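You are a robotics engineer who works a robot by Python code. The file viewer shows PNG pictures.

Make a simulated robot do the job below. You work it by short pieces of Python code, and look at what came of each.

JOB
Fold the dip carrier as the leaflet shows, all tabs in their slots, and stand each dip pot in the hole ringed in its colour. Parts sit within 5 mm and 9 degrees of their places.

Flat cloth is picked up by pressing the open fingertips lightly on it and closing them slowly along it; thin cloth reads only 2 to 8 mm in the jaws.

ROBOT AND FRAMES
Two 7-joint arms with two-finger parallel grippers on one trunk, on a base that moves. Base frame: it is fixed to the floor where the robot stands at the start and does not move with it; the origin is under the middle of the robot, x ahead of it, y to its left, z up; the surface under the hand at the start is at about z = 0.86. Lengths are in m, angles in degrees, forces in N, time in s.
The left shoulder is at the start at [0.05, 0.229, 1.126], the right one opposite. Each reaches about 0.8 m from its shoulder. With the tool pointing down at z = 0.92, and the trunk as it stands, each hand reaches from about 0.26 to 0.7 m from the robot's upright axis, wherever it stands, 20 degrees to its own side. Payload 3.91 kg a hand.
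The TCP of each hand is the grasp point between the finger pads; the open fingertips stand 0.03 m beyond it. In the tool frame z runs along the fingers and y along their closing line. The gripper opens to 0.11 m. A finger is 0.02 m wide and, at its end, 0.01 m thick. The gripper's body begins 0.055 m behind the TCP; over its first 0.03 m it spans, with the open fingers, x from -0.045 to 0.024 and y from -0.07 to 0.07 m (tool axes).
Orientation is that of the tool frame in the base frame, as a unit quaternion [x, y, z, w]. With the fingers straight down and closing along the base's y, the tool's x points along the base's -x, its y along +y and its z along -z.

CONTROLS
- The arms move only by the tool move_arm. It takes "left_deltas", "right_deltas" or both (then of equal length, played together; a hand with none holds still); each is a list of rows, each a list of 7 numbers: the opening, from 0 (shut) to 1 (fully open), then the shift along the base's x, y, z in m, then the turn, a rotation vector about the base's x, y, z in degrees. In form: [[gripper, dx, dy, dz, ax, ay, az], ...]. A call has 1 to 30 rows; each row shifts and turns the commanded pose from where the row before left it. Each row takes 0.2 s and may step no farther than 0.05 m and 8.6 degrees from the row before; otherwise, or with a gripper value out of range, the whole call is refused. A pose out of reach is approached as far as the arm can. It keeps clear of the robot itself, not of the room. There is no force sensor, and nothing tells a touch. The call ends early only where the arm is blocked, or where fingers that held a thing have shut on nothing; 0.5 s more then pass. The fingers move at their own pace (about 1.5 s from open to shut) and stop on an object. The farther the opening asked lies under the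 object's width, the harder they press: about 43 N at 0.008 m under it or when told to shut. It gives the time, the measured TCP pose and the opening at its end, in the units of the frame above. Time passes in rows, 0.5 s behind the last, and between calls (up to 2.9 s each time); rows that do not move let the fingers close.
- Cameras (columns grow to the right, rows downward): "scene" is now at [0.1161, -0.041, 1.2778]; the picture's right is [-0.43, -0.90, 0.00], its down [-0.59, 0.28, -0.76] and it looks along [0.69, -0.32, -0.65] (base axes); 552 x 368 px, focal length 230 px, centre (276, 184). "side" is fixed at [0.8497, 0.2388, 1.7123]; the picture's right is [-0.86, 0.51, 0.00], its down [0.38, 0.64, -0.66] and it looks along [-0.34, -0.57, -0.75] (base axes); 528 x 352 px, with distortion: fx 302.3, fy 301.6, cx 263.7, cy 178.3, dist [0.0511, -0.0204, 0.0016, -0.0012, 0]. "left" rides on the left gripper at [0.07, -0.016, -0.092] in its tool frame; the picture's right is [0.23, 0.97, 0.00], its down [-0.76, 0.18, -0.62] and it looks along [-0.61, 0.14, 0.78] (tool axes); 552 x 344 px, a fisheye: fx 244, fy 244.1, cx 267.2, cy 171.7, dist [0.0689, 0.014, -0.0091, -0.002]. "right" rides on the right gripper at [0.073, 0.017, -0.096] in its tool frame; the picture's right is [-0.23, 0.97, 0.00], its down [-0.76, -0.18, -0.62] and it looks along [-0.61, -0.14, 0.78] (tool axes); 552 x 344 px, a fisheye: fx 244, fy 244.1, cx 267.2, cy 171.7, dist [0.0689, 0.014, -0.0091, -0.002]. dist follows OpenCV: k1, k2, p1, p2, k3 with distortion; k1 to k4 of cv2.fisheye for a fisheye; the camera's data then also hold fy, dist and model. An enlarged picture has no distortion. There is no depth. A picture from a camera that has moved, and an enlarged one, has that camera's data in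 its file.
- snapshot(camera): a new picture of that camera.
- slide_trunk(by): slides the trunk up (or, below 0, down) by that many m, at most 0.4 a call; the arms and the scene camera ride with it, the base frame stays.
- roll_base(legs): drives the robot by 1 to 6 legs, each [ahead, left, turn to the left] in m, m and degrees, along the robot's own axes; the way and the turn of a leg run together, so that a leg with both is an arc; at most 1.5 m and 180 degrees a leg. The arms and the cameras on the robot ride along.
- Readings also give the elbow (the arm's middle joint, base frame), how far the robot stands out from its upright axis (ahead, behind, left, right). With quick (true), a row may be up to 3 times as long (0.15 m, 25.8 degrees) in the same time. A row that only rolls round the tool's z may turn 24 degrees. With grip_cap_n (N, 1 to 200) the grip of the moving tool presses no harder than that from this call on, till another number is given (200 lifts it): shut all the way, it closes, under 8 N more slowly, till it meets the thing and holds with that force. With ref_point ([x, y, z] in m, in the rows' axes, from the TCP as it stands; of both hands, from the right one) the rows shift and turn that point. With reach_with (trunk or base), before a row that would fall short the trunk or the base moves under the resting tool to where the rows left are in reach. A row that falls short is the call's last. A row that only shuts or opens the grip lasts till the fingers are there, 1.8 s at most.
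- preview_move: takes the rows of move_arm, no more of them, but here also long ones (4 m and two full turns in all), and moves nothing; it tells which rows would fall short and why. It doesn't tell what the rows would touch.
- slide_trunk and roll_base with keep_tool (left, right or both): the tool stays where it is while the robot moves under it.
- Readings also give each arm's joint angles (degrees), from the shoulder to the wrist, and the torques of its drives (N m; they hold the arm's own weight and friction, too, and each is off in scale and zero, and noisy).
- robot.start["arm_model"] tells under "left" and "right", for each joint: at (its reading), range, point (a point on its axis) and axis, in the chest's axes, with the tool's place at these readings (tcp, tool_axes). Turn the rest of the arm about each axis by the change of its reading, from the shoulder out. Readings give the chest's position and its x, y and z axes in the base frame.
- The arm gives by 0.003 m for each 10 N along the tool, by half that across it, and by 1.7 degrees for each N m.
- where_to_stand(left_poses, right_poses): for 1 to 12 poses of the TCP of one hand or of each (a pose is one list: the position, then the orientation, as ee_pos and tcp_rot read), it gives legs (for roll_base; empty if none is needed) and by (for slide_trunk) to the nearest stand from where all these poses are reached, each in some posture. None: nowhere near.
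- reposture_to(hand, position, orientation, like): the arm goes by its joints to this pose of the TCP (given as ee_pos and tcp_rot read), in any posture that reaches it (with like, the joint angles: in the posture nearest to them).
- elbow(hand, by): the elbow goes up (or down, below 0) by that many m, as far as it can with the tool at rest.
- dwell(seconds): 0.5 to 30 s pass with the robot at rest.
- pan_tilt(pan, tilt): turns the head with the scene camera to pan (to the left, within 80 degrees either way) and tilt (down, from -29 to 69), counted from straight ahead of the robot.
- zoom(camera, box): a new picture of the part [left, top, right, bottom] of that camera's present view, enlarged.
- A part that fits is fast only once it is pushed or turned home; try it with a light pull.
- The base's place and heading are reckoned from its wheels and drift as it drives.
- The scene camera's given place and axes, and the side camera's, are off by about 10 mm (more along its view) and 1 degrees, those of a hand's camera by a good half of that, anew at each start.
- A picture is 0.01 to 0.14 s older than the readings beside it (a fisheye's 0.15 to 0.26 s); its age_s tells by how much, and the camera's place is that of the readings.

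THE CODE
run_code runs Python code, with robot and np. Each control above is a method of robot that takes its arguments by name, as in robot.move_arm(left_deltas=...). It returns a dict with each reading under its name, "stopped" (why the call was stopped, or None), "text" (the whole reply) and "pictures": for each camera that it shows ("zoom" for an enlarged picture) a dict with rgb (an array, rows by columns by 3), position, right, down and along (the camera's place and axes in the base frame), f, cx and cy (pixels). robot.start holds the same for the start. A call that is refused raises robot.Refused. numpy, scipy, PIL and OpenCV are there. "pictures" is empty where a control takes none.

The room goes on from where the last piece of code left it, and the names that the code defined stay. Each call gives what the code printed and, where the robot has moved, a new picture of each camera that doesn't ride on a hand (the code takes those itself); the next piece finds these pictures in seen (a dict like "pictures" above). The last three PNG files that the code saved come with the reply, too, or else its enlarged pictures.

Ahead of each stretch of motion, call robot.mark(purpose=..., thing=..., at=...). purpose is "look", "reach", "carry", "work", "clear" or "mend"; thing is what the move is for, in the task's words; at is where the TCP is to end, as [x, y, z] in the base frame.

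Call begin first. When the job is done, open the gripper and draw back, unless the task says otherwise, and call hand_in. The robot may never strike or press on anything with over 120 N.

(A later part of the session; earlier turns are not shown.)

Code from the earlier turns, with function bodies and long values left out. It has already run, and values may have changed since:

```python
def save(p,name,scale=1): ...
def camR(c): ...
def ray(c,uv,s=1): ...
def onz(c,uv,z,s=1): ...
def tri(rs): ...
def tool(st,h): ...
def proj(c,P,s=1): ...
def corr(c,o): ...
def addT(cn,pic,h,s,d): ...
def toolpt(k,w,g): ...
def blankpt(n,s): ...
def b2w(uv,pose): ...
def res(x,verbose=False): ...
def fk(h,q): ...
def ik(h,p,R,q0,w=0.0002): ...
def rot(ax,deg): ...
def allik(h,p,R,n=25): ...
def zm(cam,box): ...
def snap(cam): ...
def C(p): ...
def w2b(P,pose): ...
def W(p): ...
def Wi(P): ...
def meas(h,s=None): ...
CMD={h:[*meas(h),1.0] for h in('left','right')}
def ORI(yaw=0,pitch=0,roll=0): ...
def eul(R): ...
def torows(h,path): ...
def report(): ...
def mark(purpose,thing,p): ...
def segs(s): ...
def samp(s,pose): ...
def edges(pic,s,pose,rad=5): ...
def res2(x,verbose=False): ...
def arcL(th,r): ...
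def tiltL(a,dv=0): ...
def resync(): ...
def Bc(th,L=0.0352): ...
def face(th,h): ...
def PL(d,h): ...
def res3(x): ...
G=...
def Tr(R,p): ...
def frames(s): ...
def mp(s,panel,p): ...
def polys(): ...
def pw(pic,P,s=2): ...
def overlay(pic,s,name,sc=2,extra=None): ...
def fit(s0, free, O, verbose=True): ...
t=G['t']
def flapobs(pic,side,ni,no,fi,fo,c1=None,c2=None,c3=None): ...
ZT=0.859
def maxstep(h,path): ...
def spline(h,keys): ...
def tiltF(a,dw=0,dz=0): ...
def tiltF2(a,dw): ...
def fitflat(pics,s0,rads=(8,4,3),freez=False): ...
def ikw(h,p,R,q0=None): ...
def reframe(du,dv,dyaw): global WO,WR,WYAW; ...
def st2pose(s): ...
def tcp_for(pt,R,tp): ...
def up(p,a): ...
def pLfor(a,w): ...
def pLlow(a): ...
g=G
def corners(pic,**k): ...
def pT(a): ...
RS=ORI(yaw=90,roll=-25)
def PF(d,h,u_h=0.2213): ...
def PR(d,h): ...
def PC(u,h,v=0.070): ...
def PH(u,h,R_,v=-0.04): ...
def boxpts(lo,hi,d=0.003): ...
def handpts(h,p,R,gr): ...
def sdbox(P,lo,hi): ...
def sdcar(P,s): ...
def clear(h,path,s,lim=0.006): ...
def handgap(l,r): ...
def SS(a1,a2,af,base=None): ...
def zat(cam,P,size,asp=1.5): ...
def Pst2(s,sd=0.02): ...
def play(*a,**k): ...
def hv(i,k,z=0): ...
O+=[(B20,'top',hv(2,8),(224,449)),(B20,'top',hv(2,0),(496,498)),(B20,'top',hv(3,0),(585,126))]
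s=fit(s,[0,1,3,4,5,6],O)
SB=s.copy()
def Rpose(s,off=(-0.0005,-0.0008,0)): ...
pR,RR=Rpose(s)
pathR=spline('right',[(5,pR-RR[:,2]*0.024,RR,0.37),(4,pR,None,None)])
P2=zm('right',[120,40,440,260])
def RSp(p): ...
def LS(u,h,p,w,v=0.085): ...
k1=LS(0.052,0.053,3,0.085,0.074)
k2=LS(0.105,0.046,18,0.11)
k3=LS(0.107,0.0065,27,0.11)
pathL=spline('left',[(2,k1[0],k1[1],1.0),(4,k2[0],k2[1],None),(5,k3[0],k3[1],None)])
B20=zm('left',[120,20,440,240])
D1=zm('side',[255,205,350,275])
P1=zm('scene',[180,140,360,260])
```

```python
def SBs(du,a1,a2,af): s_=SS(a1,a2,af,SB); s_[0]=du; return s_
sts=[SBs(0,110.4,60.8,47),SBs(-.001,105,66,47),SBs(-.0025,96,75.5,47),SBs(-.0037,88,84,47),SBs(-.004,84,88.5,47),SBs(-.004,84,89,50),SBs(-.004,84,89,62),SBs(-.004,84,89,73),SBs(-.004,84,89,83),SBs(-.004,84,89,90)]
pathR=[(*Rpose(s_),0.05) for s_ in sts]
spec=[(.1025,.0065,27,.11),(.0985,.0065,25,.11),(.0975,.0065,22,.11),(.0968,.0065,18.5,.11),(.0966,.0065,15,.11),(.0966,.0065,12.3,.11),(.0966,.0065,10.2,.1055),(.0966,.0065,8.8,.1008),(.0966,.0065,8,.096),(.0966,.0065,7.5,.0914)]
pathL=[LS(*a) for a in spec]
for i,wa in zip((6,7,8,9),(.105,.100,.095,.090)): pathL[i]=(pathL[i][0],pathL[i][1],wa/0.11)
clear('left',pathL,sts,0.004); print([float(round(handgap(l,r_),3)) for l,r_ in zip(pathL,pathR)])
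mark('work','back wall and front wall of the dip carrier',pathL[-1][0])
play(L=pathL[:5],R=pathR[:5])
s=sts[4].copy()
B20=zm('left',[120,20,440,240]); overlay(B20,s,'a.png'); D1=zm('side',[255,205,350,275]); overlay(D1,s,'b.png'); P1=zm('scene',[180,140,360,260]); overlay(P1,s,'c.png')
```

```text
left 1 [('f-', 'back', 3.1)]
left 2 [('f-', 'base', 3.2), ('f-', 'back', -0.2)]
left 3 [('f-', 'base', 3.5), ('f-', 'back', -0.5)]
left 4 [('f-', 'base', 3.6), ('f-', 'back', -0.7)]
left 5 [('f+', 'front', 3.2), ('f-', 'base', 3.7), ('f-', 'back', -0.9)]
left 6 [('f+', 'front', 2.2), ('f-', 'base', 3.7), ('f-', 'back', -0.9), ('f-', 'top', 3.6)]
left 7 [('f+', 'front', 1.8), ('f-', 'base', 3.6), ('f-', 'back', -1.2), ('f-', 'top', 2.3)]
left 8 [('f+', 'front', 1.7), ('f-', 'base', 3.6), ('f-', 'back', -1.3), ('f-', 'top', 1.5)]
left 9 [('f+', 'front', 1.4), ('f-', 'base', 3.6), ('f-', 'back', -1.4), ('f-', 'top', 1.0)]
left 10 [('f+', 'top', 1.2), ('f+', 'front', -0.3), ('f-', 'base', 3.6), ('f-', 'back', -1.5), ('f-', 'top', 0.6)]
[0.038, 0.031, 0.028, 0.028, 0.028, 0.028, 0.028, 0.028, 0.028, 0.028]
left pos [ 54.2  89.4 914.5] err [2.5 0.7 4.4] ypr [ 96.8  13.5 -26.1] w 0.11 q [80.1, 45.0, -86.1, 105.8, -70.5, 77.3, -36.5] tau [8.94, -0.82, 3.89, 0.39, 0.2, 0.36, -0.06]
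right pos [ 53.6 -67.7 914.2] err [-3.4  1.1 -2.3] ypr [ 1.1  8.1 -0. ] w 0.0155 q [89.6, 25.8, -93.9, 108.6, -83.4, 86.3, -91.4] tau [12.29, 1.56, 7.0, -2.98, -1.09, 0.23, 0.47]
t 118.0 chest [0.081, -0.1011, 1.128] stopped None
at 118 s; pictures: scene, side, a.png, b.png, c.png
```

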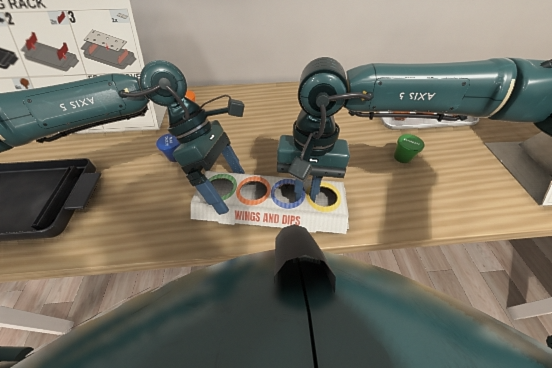

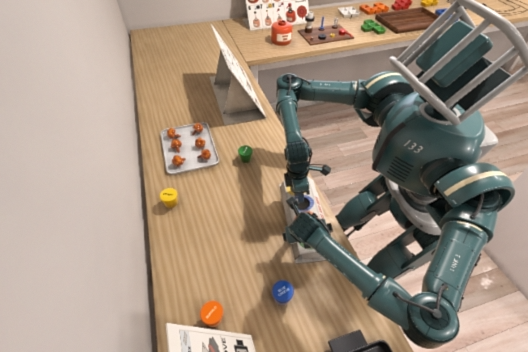

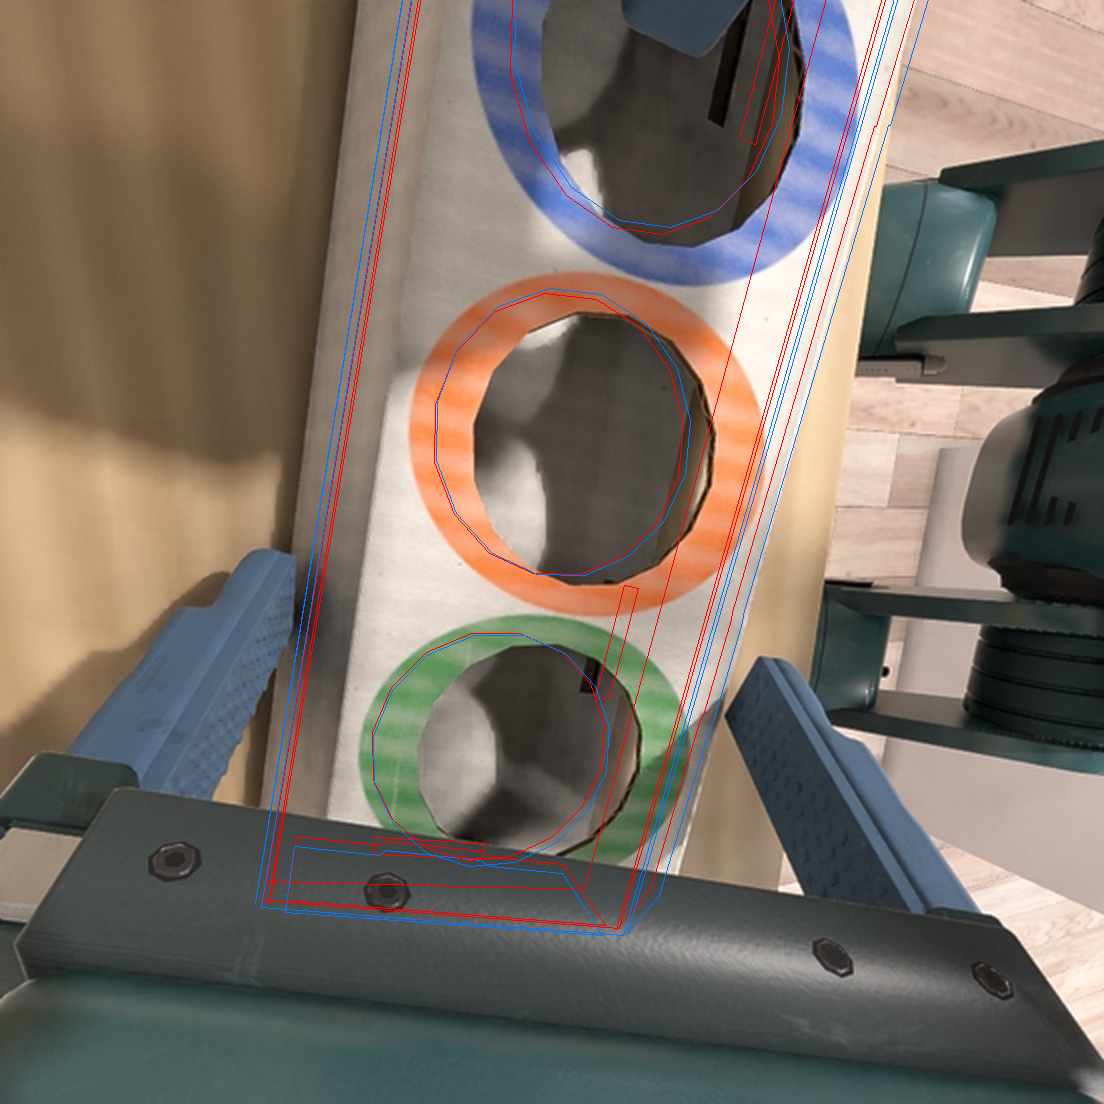

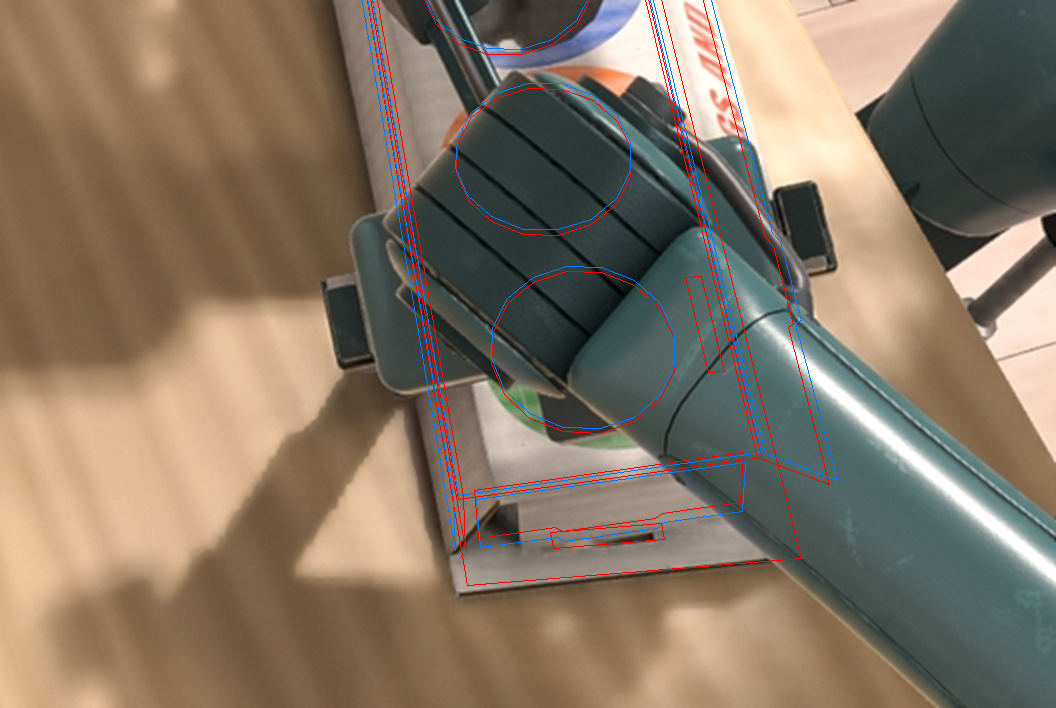

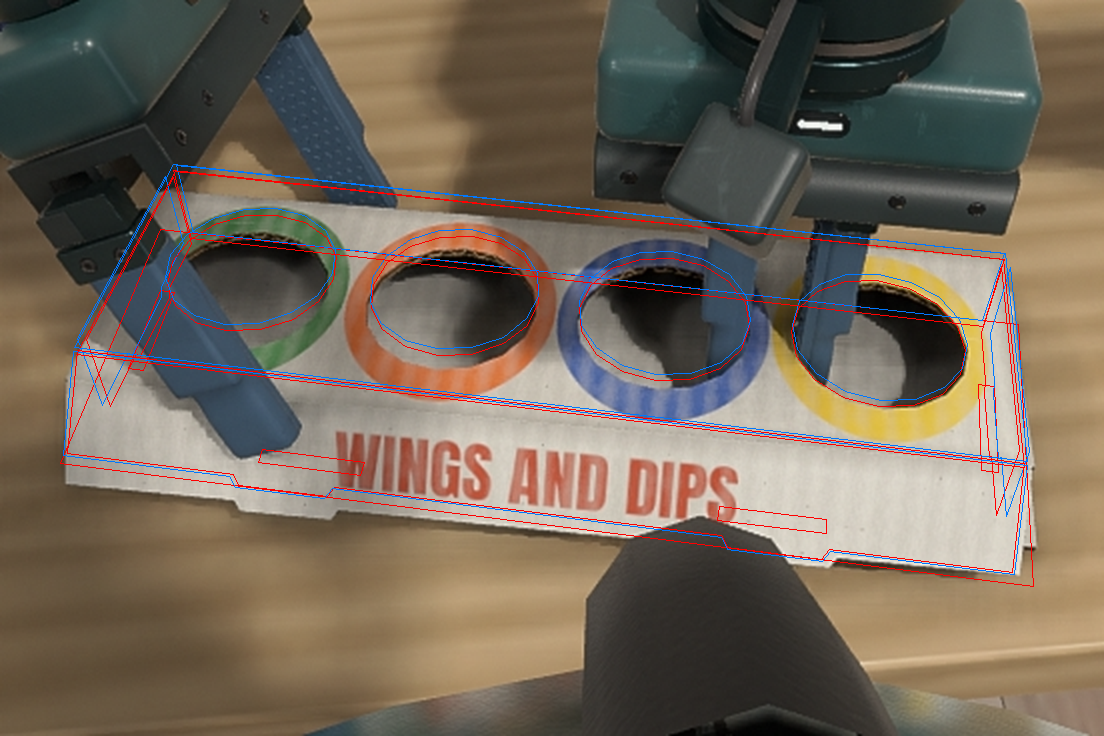

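```python
O=corners(D1,BFL=(457,592))+corners(P1,WLo=(66,484),WRo=(1021,575),TL2o=(240,512),TL3o=(332,520),TR2o=(830,568),BNR=(1037,546))
O+=[(B20,'top',hv(2,8),(473,428)),(B20,'top',hv(2,0),(714,474)),(B20,'top',hv(3,0),(805,97)),(B20,'top',hv(1,8),(417,745)),(B20,'base',(.0137,-.058,t),(708,122)),(B20,'base',(.0137,.0922,t),(580,692)),(D1,'L',(g['f1'],g['hf'],0),(521,546))]
s=fit(SBs(0,108,64,47),[0,1,3,4,5,6],O)
overlay(B20,s,'a.png'); D1=zm('side',[275,225,335,270]); save(D1,'b.png',2); P2=zm('right',[100,40,420,260]); overlay(P2,s,'c.png')
p,R_=meas('left'); print('far',p+R_@np.array([-.01,-.055,.03])-[0,0,ZT],'near',p+R_@np.array([-.01,.055,.03])-[0,0,ZT])
def prof(s,v): return (np.r_[mp(s,'back',(g['ub'],v,.0015)),mp(s,'top',(g['ut'],v,.0015)),mp(s,'top',(g['uf'],v,.0015)),mp(s,'front',(g['utab'],v,.0015))]-[0,0,ZT])[:,[0,2]]*1000
print(prof(s,.085).round(1)); clear('left',[(p,R_,1.0)],s,0.01)
```

```text
state [  4.2  -2.1 859. ] [  2.2 108.8  61.3  54.5  91.   89.3   0.    0. ] res [  2.  -1.  -4.  -1.   3.  -4.  -1.  -3.  -2.  -2.   2.  -4.   1.   1.  -3. -11.   3.   2.   1.  18.  -1.  -2.   2. -12.   3.  -2.   3.   3.]
far [0.0991 0.0857 0.0109] near [-0.0071  0.0853  0.0395]
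[[100.4   1.5]
 [ 89.6  33.3]
 [  2.8  48.4]
 [-22.4  23.7]]
left 1 [('f+', 'top', 6.8), ('f+', 'front', -1.0), ('f-', 'base', 7.3), ('f-', 'back', 0.3)]
at 118 s; pictures: a.png, b.png, c.png
```

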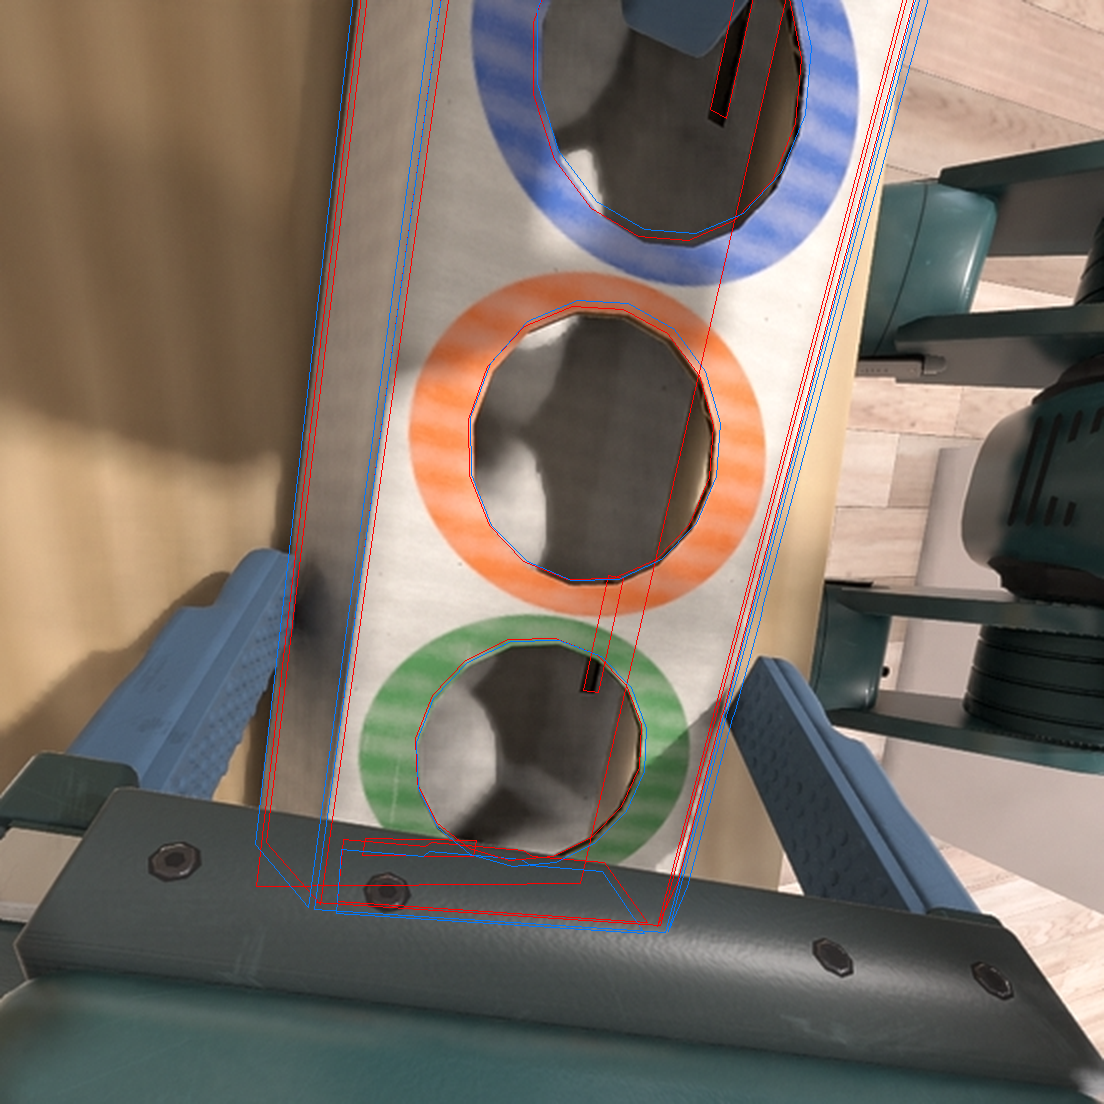

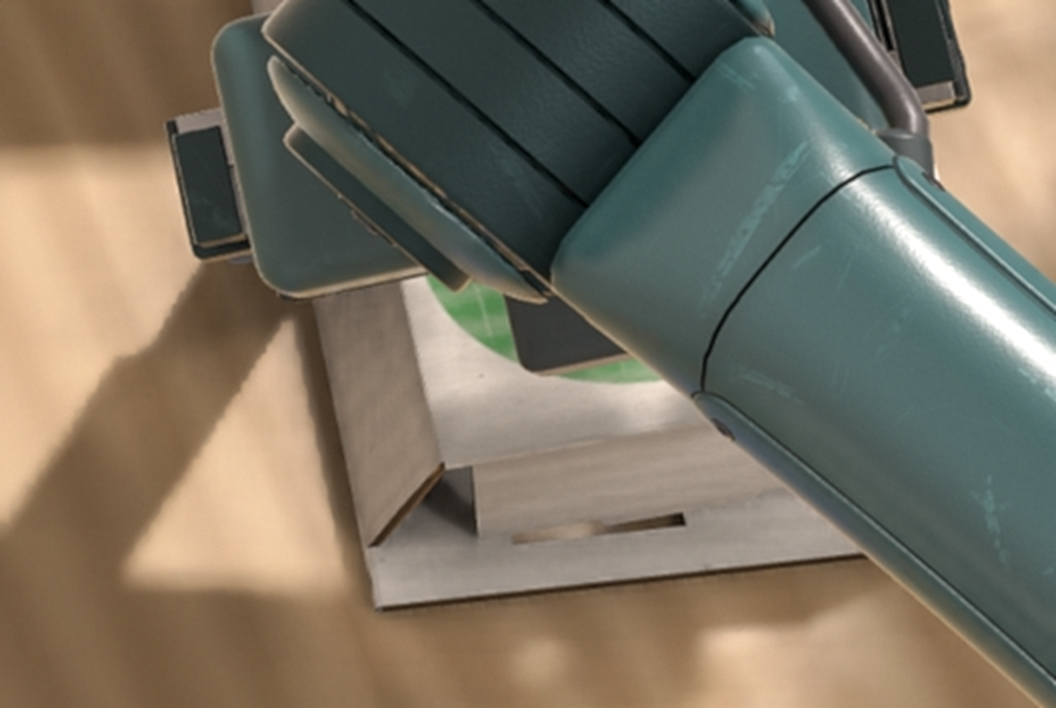

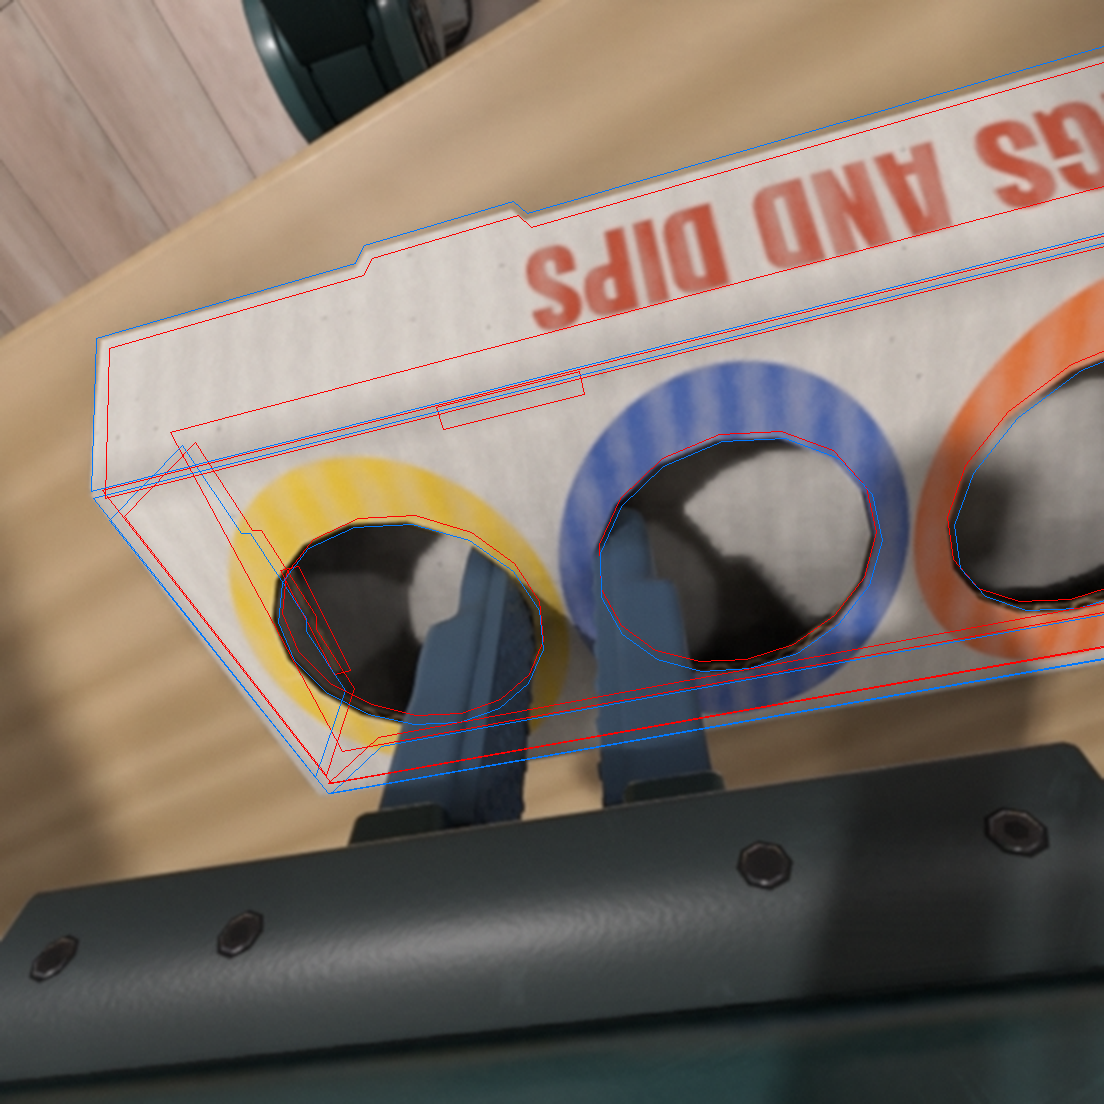

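```python
spec=[(.0985,.006,12,.11,.11),(.0985,.0055,9,.11,.11),(.098,.0055,7.5,.1055,.105),(.0975,.0055,7,.101,.100),(.0972,.0055,7,.0965,.095),(.0972,.0055,7,.092,.090)]
pathL=[(*LS(*a[:4])[:2],a[4]/0.11) for a in spec]
mark('work','back wall and front wall of the dip carrier',pathL[-1][0])
play(L=pathL)
s=SBs(-.003,86,86,88)
B20=zm('left',[120,20,440,240]); overlay(B20,s,'a.png'); D1=zm('side',[275,225,335,270]); save(D1,'b.png',2); P1=zm('scene',[180,140,360,260]); overlay(P1,s,'c.png')
```

```text
left pos [ 55.6  89.5 905.6] err [0.3 0.9 4.3] ypr [ 92.2   6.4 -25.7] w 0.0918 q [79.1, 47.7, -86.3, 111.2, -77.8, 71.6, -37.0] tau [9.38, 0.52, 4.96, -2.23, -0.57, -0.53, 0.38]
right pos [ 56.8 -68.2 914.8] err [-0.2  0.6 -1.7] ypr [0.1 6.7 0.5] w 0.0155 q [89.8, 26.2, -94.0, 109.1, -84.8, 85.7, -90.2] tau [11.01, -0.22, 6.34, 0.47, 1.04, 0.31, 0.15]
t 119.4 chest [0.081, -0.1011, 1.128] stopped None
at 119 s; pictures: scene, side, a.png, b.png, c.png
```

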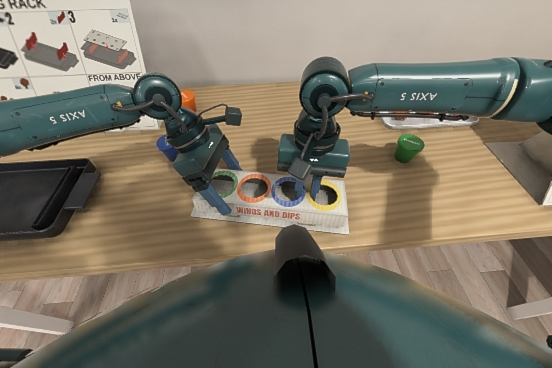

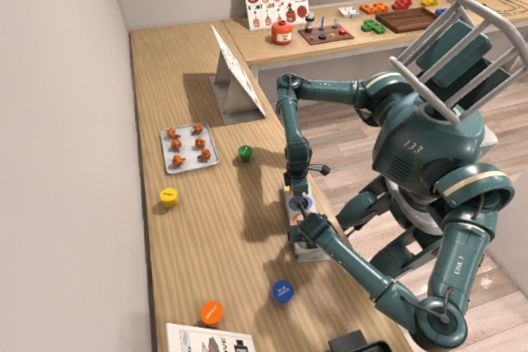

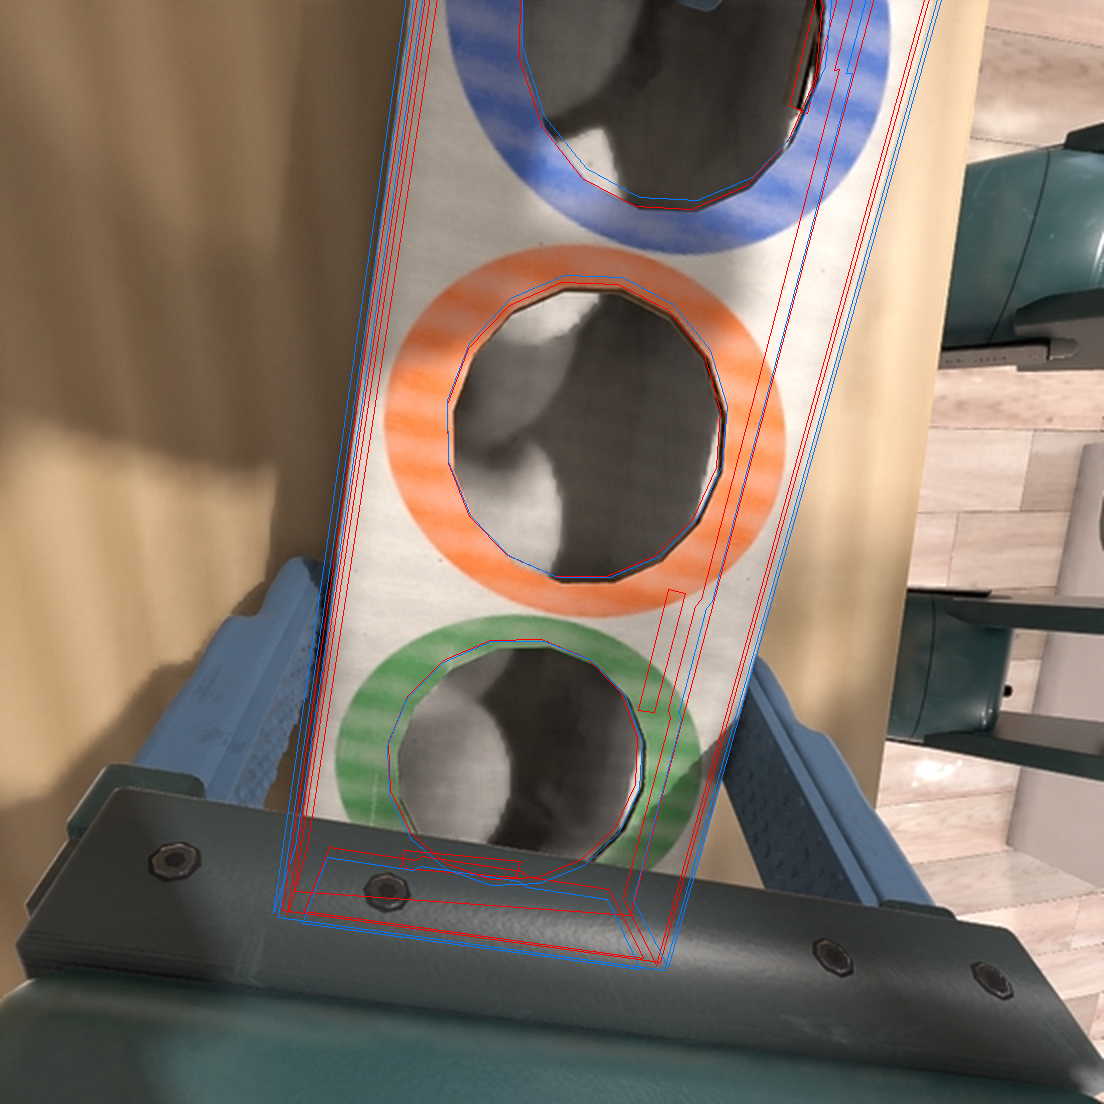

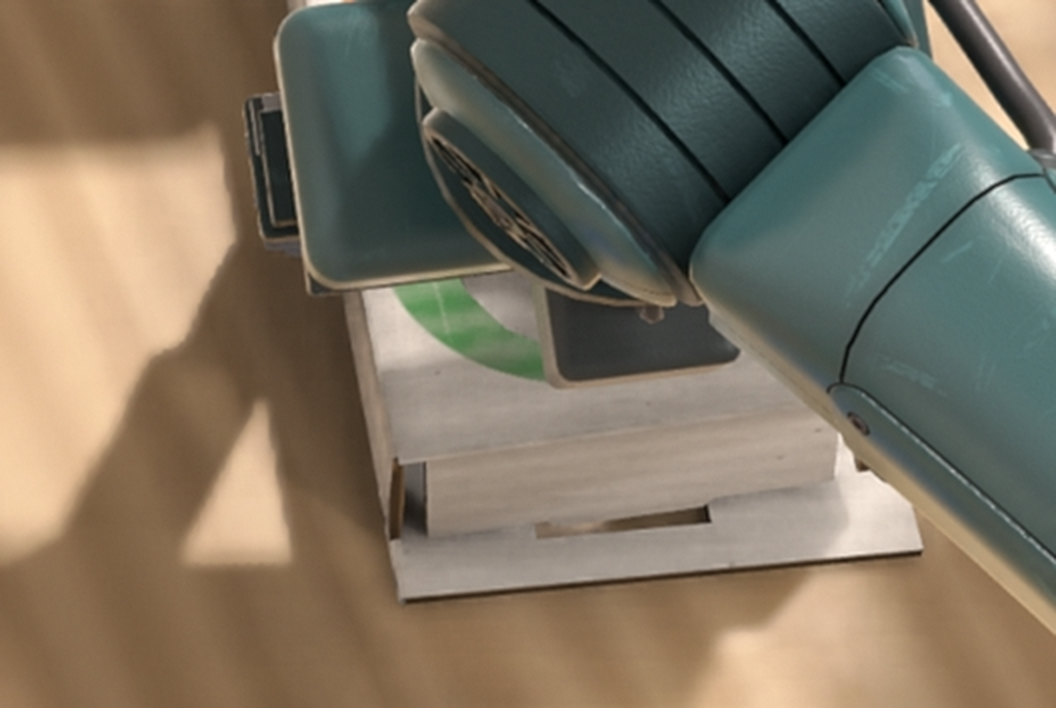

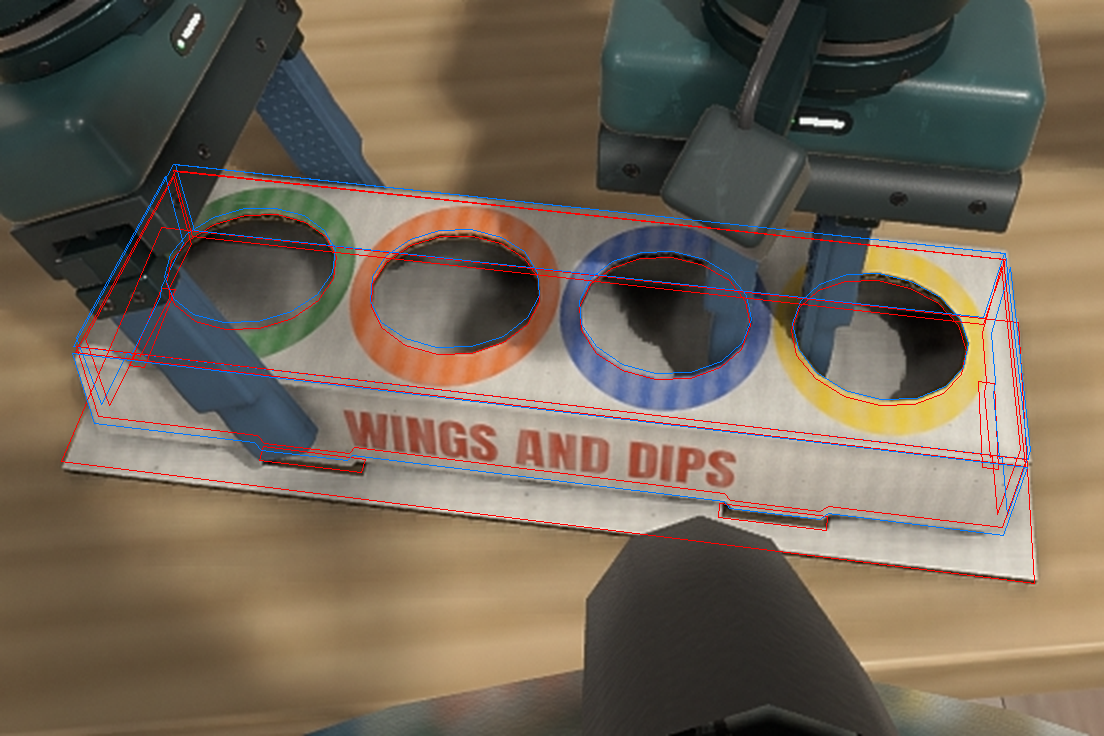

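```python
report()
p=zm('scene',[180,140,360,260]); save(p,'a.png',1)
p2=zm('side',[275,225,335,270]); save(p2,'b.png',1)
p3=snap('scene'); save(p3,'c.png',2)
print(G, t, SB)
```

```text
left pos [ 55.6  89.5 905.6] err [0.3 0.9 4.3] ypr [ 92.2   6.4 -25.7] w 0.0918 q [79.1, 47.7, -86.3, 111.2, -77.8, 71.6, -37.0] tau [9.38, 0.52, 4.96, -2.23, -0.57, -0.53, 0.38]
right pos [ 56.8 -68.2 914.8] err [-0.2  0.6 -1.7] ypr [0.1 6.7 0.5] w 0.0155 q [89.8, 26.2, -94.0, 109.1, -84.8, 85.7, -90.2] tau [11.01, -0.22, 6.34, 0.47, 1.04, 0.31, 0.15]
t 119.4 chest [0.081, -0.1011, 1.128] stopped None
{'u0': -0.0007, 'ub': 0.0995, 'ut': 0.1331, 'uf': 0.2213, 'ue': 0.2534, 'utab': 0.2566, 'hb': 0.156, 'hw': 0.144, 'hv': 0.144, 'hf': 0.176, 'htab': 0.1792, 'f1': 0.1381, 'f2': 0.2163, 't': 0.003, 'uc': 0.1772, 'r': 0.0274} 0.003 [  0.      0.      0.859   0.    110.439  60.82   47.     91.     89.3     0.      0.   ]
at 119 s; pictures: a.png, b.png, c.png
```

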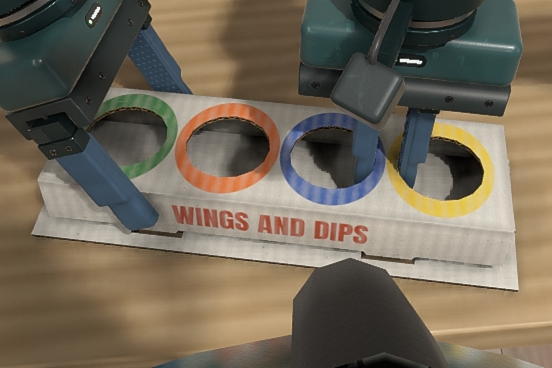

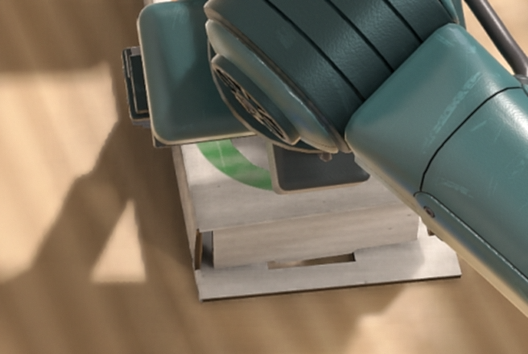

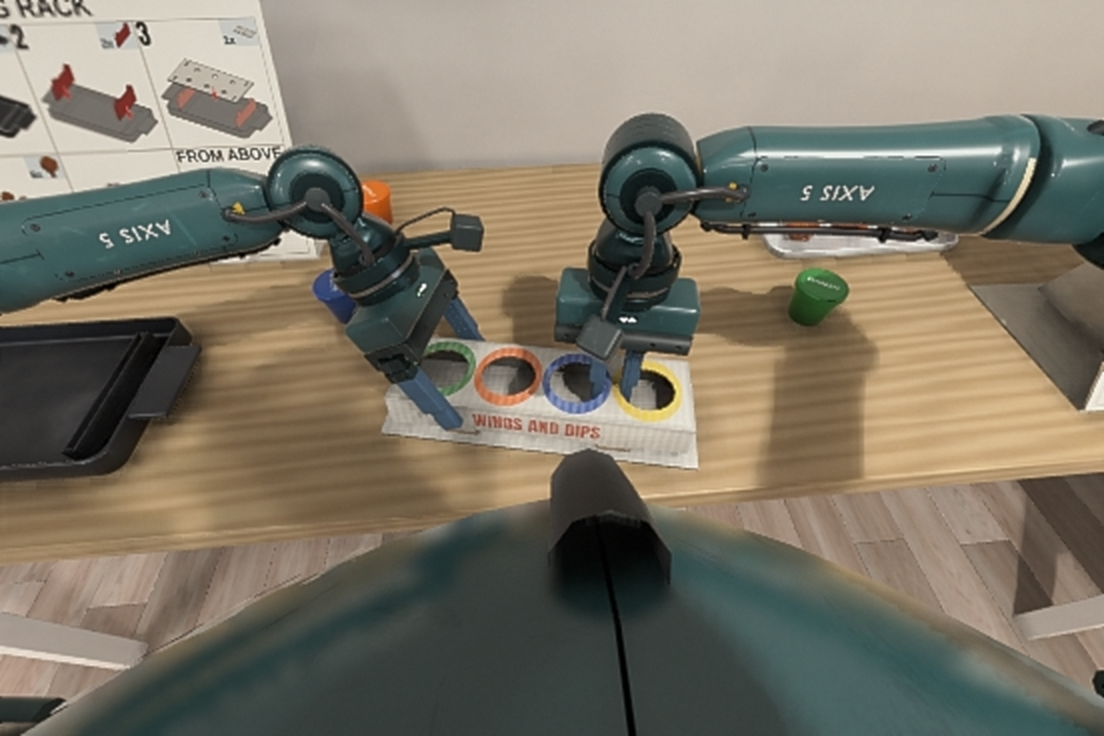

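```python
s=SBs(-.003,86,86,88)
p=zm('scene',[280,200,340,240]); save(p,'a.png',2)
p2=zm('scene',[195,190,255,230]); save(p2,'b.png',2)
p3=snap('right'); save(p3,'c.png',2)
```

```text
at 119 s; pictures: a.png, b.png, c.png
```

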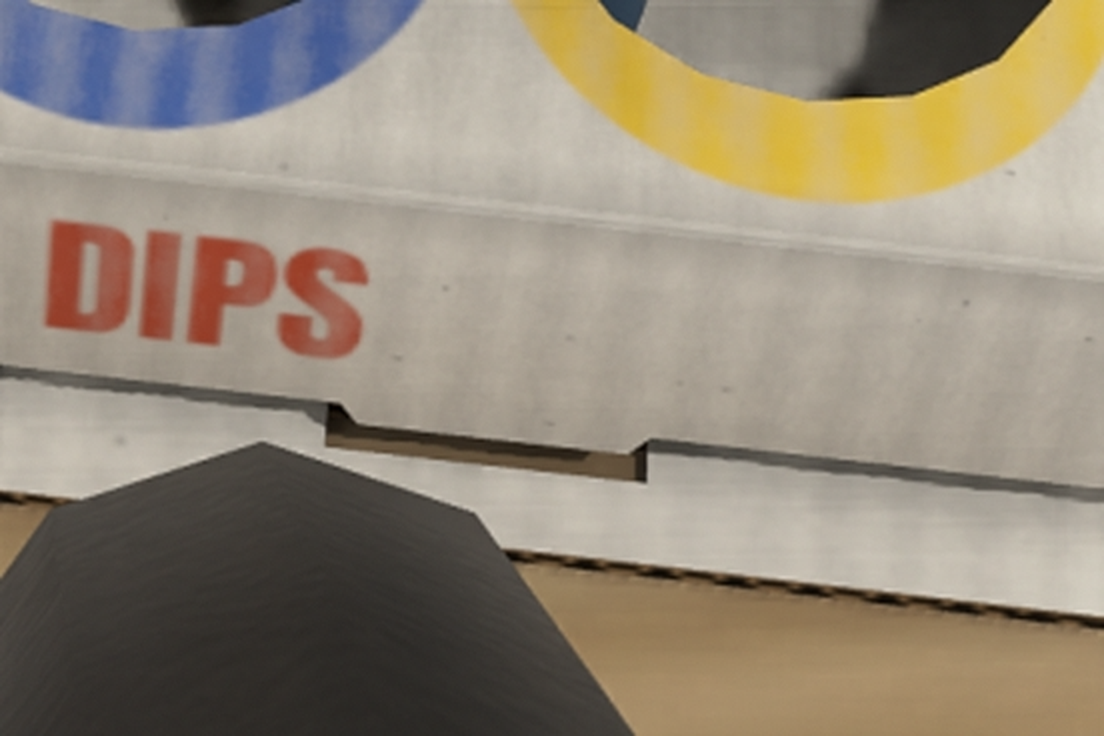

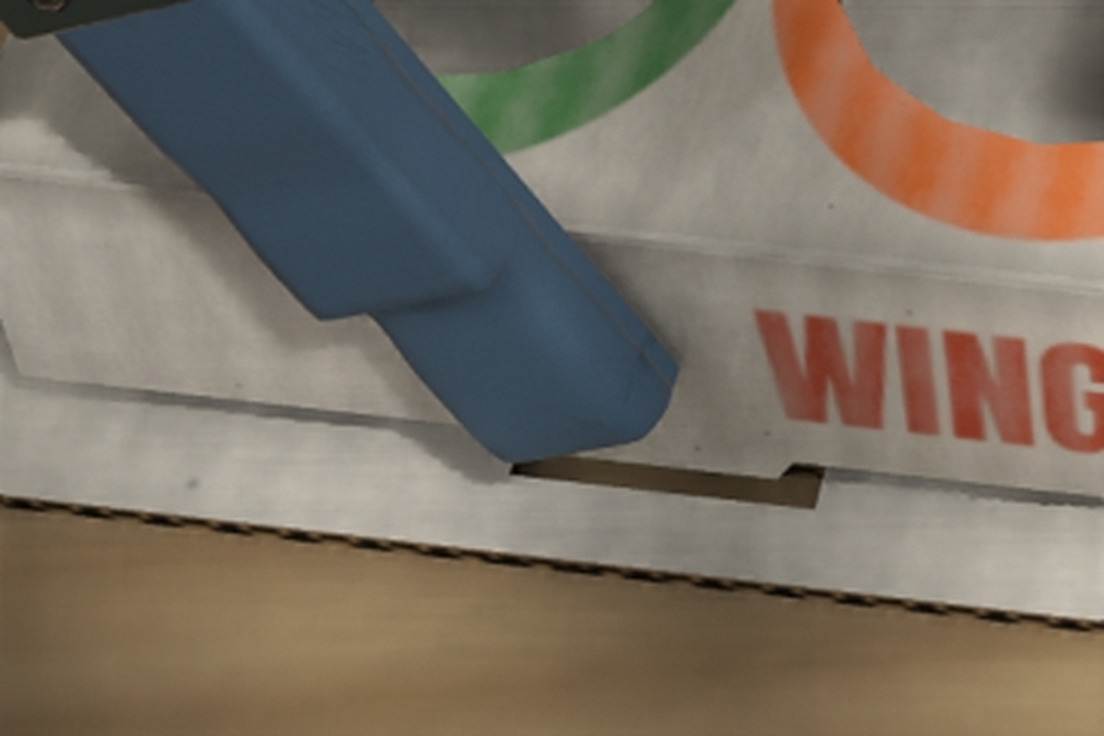

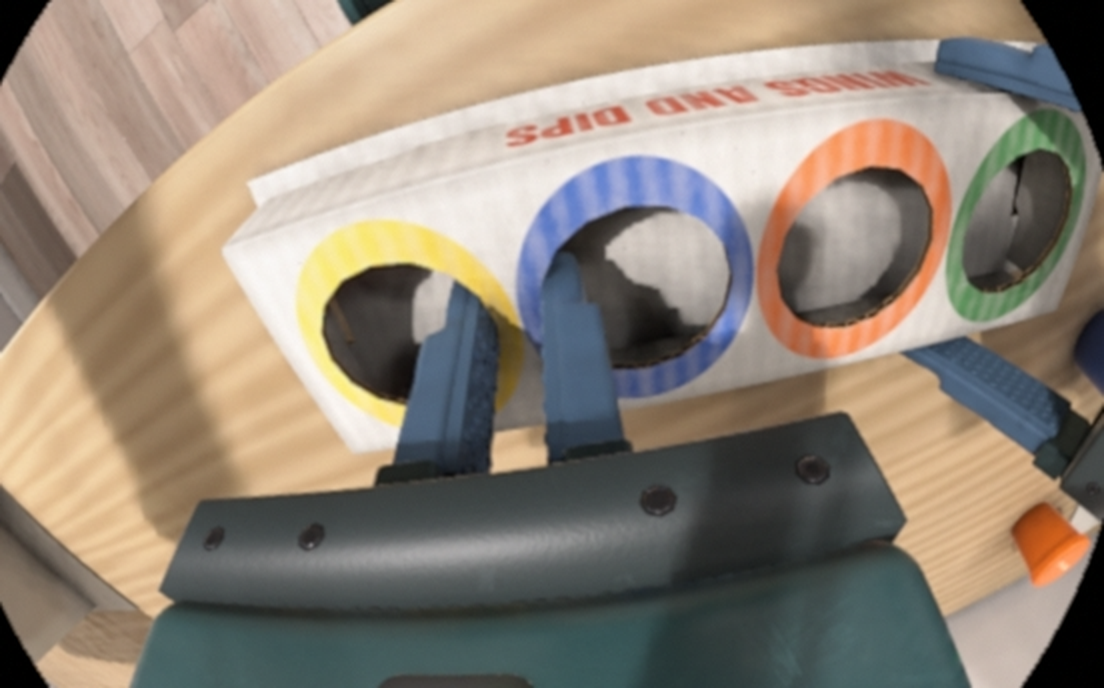

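```python
overlay(p,s,'a.png'); overlay(p2,s,'b.png')
p4=zm('side',[275,225,335,270]); overlay(p4,s,'c.png')
print(prof(s,0)); print(prof(SBs(-.003,90,90,90),0))
print(CMD['left'][0],CMD['right'][0], Rpose(SBs(-.0035,90,90,90))[0], Rpose(s)[0])
for pn,pl in polys():
    if pn=='base': print(np.round(pl,4).tolist())
```

```text
[[96.5     1.5   ]
 [98.8438 35.0182]
 [11.5022 47.2932]
 [ 5.3724 12.5295]]
[[96.5  1.5]
 [96.5 35.1]
 [ 8.3 35.1]
 [ 8.3 -0.2]]
[0.0554 0.0886 0.9013] [ 0.057  -0.0688  0.9165] [ 0.0514 -0.0688  0.9111] [ 0.057  -0.0688  0.917 ]
[[-0.0007, -0.156], [-0.0007, 0.156], [0.0995, 0.156], [0.0995, -0.156]]
[[0.0086, 0.058], [0.0137, 0.058], [0.0137, 0.0922], [0.0086, 0.0922]]
[[0.0385, 0.1414], [0.0722, 0.1414], [0.0722, 0.1466], [0.0385, 0.1466]]
[[0.0086, -0.058], [0.0137, -0.058], [0.0137, -0.0922], [0.0086, -0.0922]]
[[0.0385, -0.1414], [0.0722, -0.1414], [0.0722, -0.1466], [0.0385, -0.1466]]
at 119 s; pictures: a.png, b.png, c.png
```

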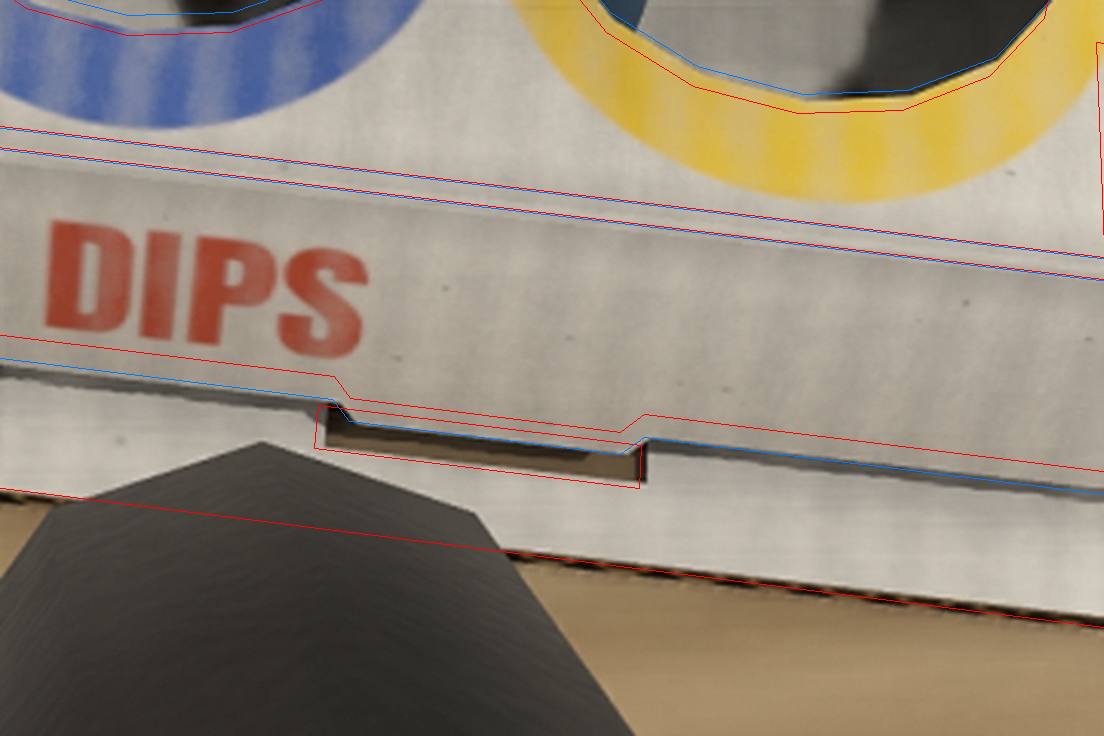

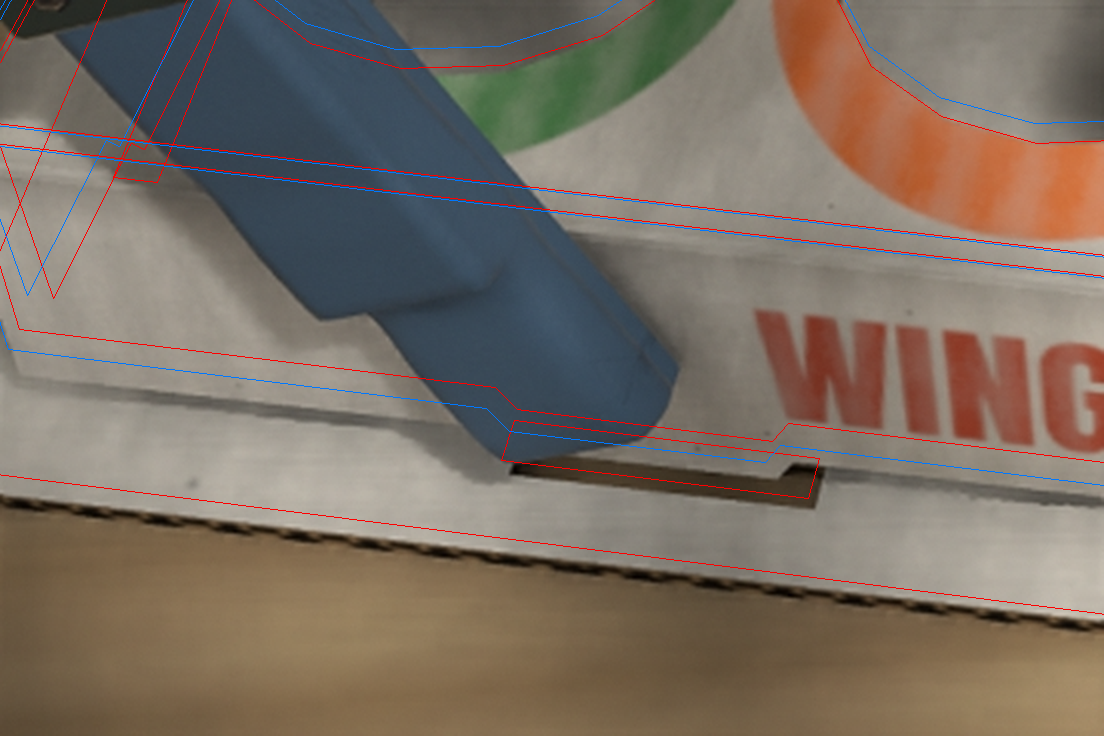

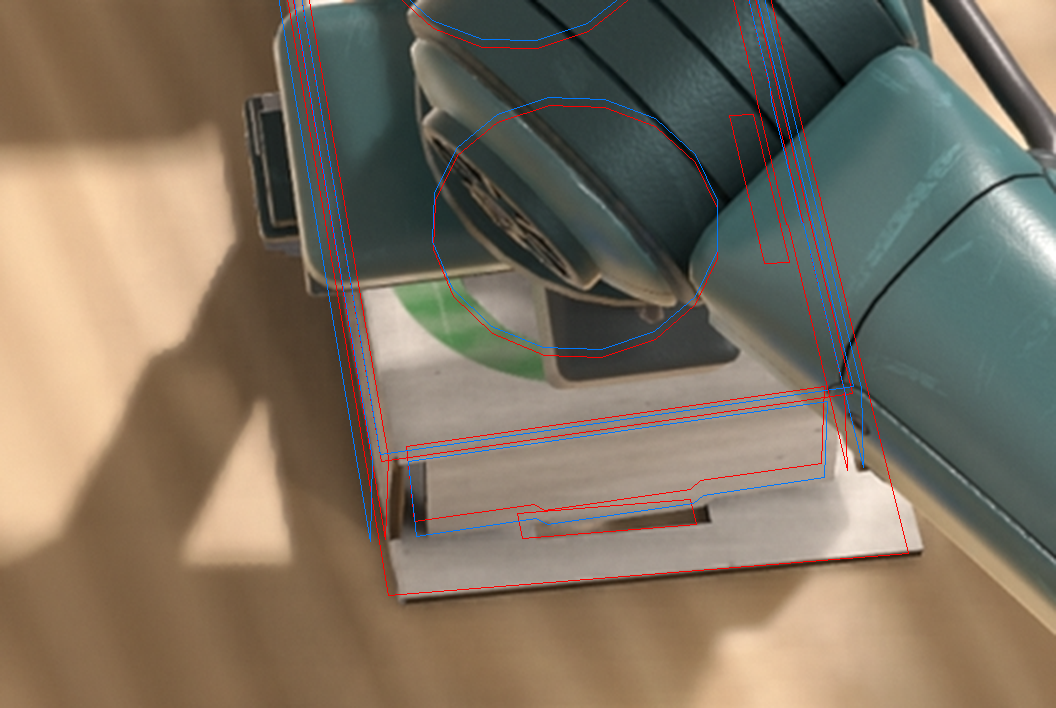

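```python
Bp=np.array([0.0965,0,ZT+0.0015])
def rotB(pose,deg):
    Rr=rot([0,1,0],-deg) if not isinstance(rot,type(None)) else None
    return (Bp+Rr@(np.array(pose[0])-Bp), Rr@pose[1])
L0=[np.array(CMD['left'][0]),CMD['left'][1].copy(),CMD['left'][2]]
try:
    Lp=rotB(L0,4)
except Exception as e:
    print(e)
    def rotB(pose,deg):
        Rr=rot('y',-deg); return (Bp+Rr@(np.array(pose[0])-Bp), Rr@pose[1])
    Lp=rotB(L0,4)
print(Lp[0], np.abs(Lp[1]-RSp(3)).max())
Rp=Rpose(SBs(-.003,88,88,90)); print(Rp[0])
assert np.abs(Lp[1]-RSp(3)).max()<1e-3
mark('work','dip carrier lid, tabs into their slots',Rpose(SBs(-.003,90,90,90))[0])
play(L=spline('left',[(4,Lp[0],Lp[1],None)]),R=spline('right',[(4,Rp[0],Rp[1],None)]))
s=SBs(-.003,88,88,89)
p=zm('scene',[280,200,340,240]); overlay(p,s,'a.png')
p2=zm('scene',[195,190,255,230]); save(p2,'b.png',2)
p4=zm('side',[275,225,335,270]); save(p4,'c.png',2)
```

```text
expected string or bytes-like object, got 'list'
[0.0526 0.0886 0.8983] 1.1102230246251565e-16
[ 0.0544 -0.0688  0.9141]
left pos [ 52.1  89.  902. ] err [-0.5  0.4  3.7] ypr [ 90.8   2.9 -25.4] w 0.0913 q [78.7, 49.2, -86.7, 114.4, -81.9, 68.9, -35.7] tau [9.19, 0.54, 4.73, -1.07, -0.35, -0.38, 0.27]
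right pos [ 53.5 -69.  912.9] err [-0.9 -0.2 -1.2] ypr [ 0.   3.6 -0.1] w 0.0154 q [90.4, 25.9, -95.0, 111.6, -87.9, 85.3, -87.0] tau [11.66, -1.44, 7.31, -0.29, 0.62, -0.34, -0.05]
t 120.5 chest [0.081, -0.1013, 1.128] stopped None
at 120 s; pictures: scene, side, a.png, b.png, c.png
```

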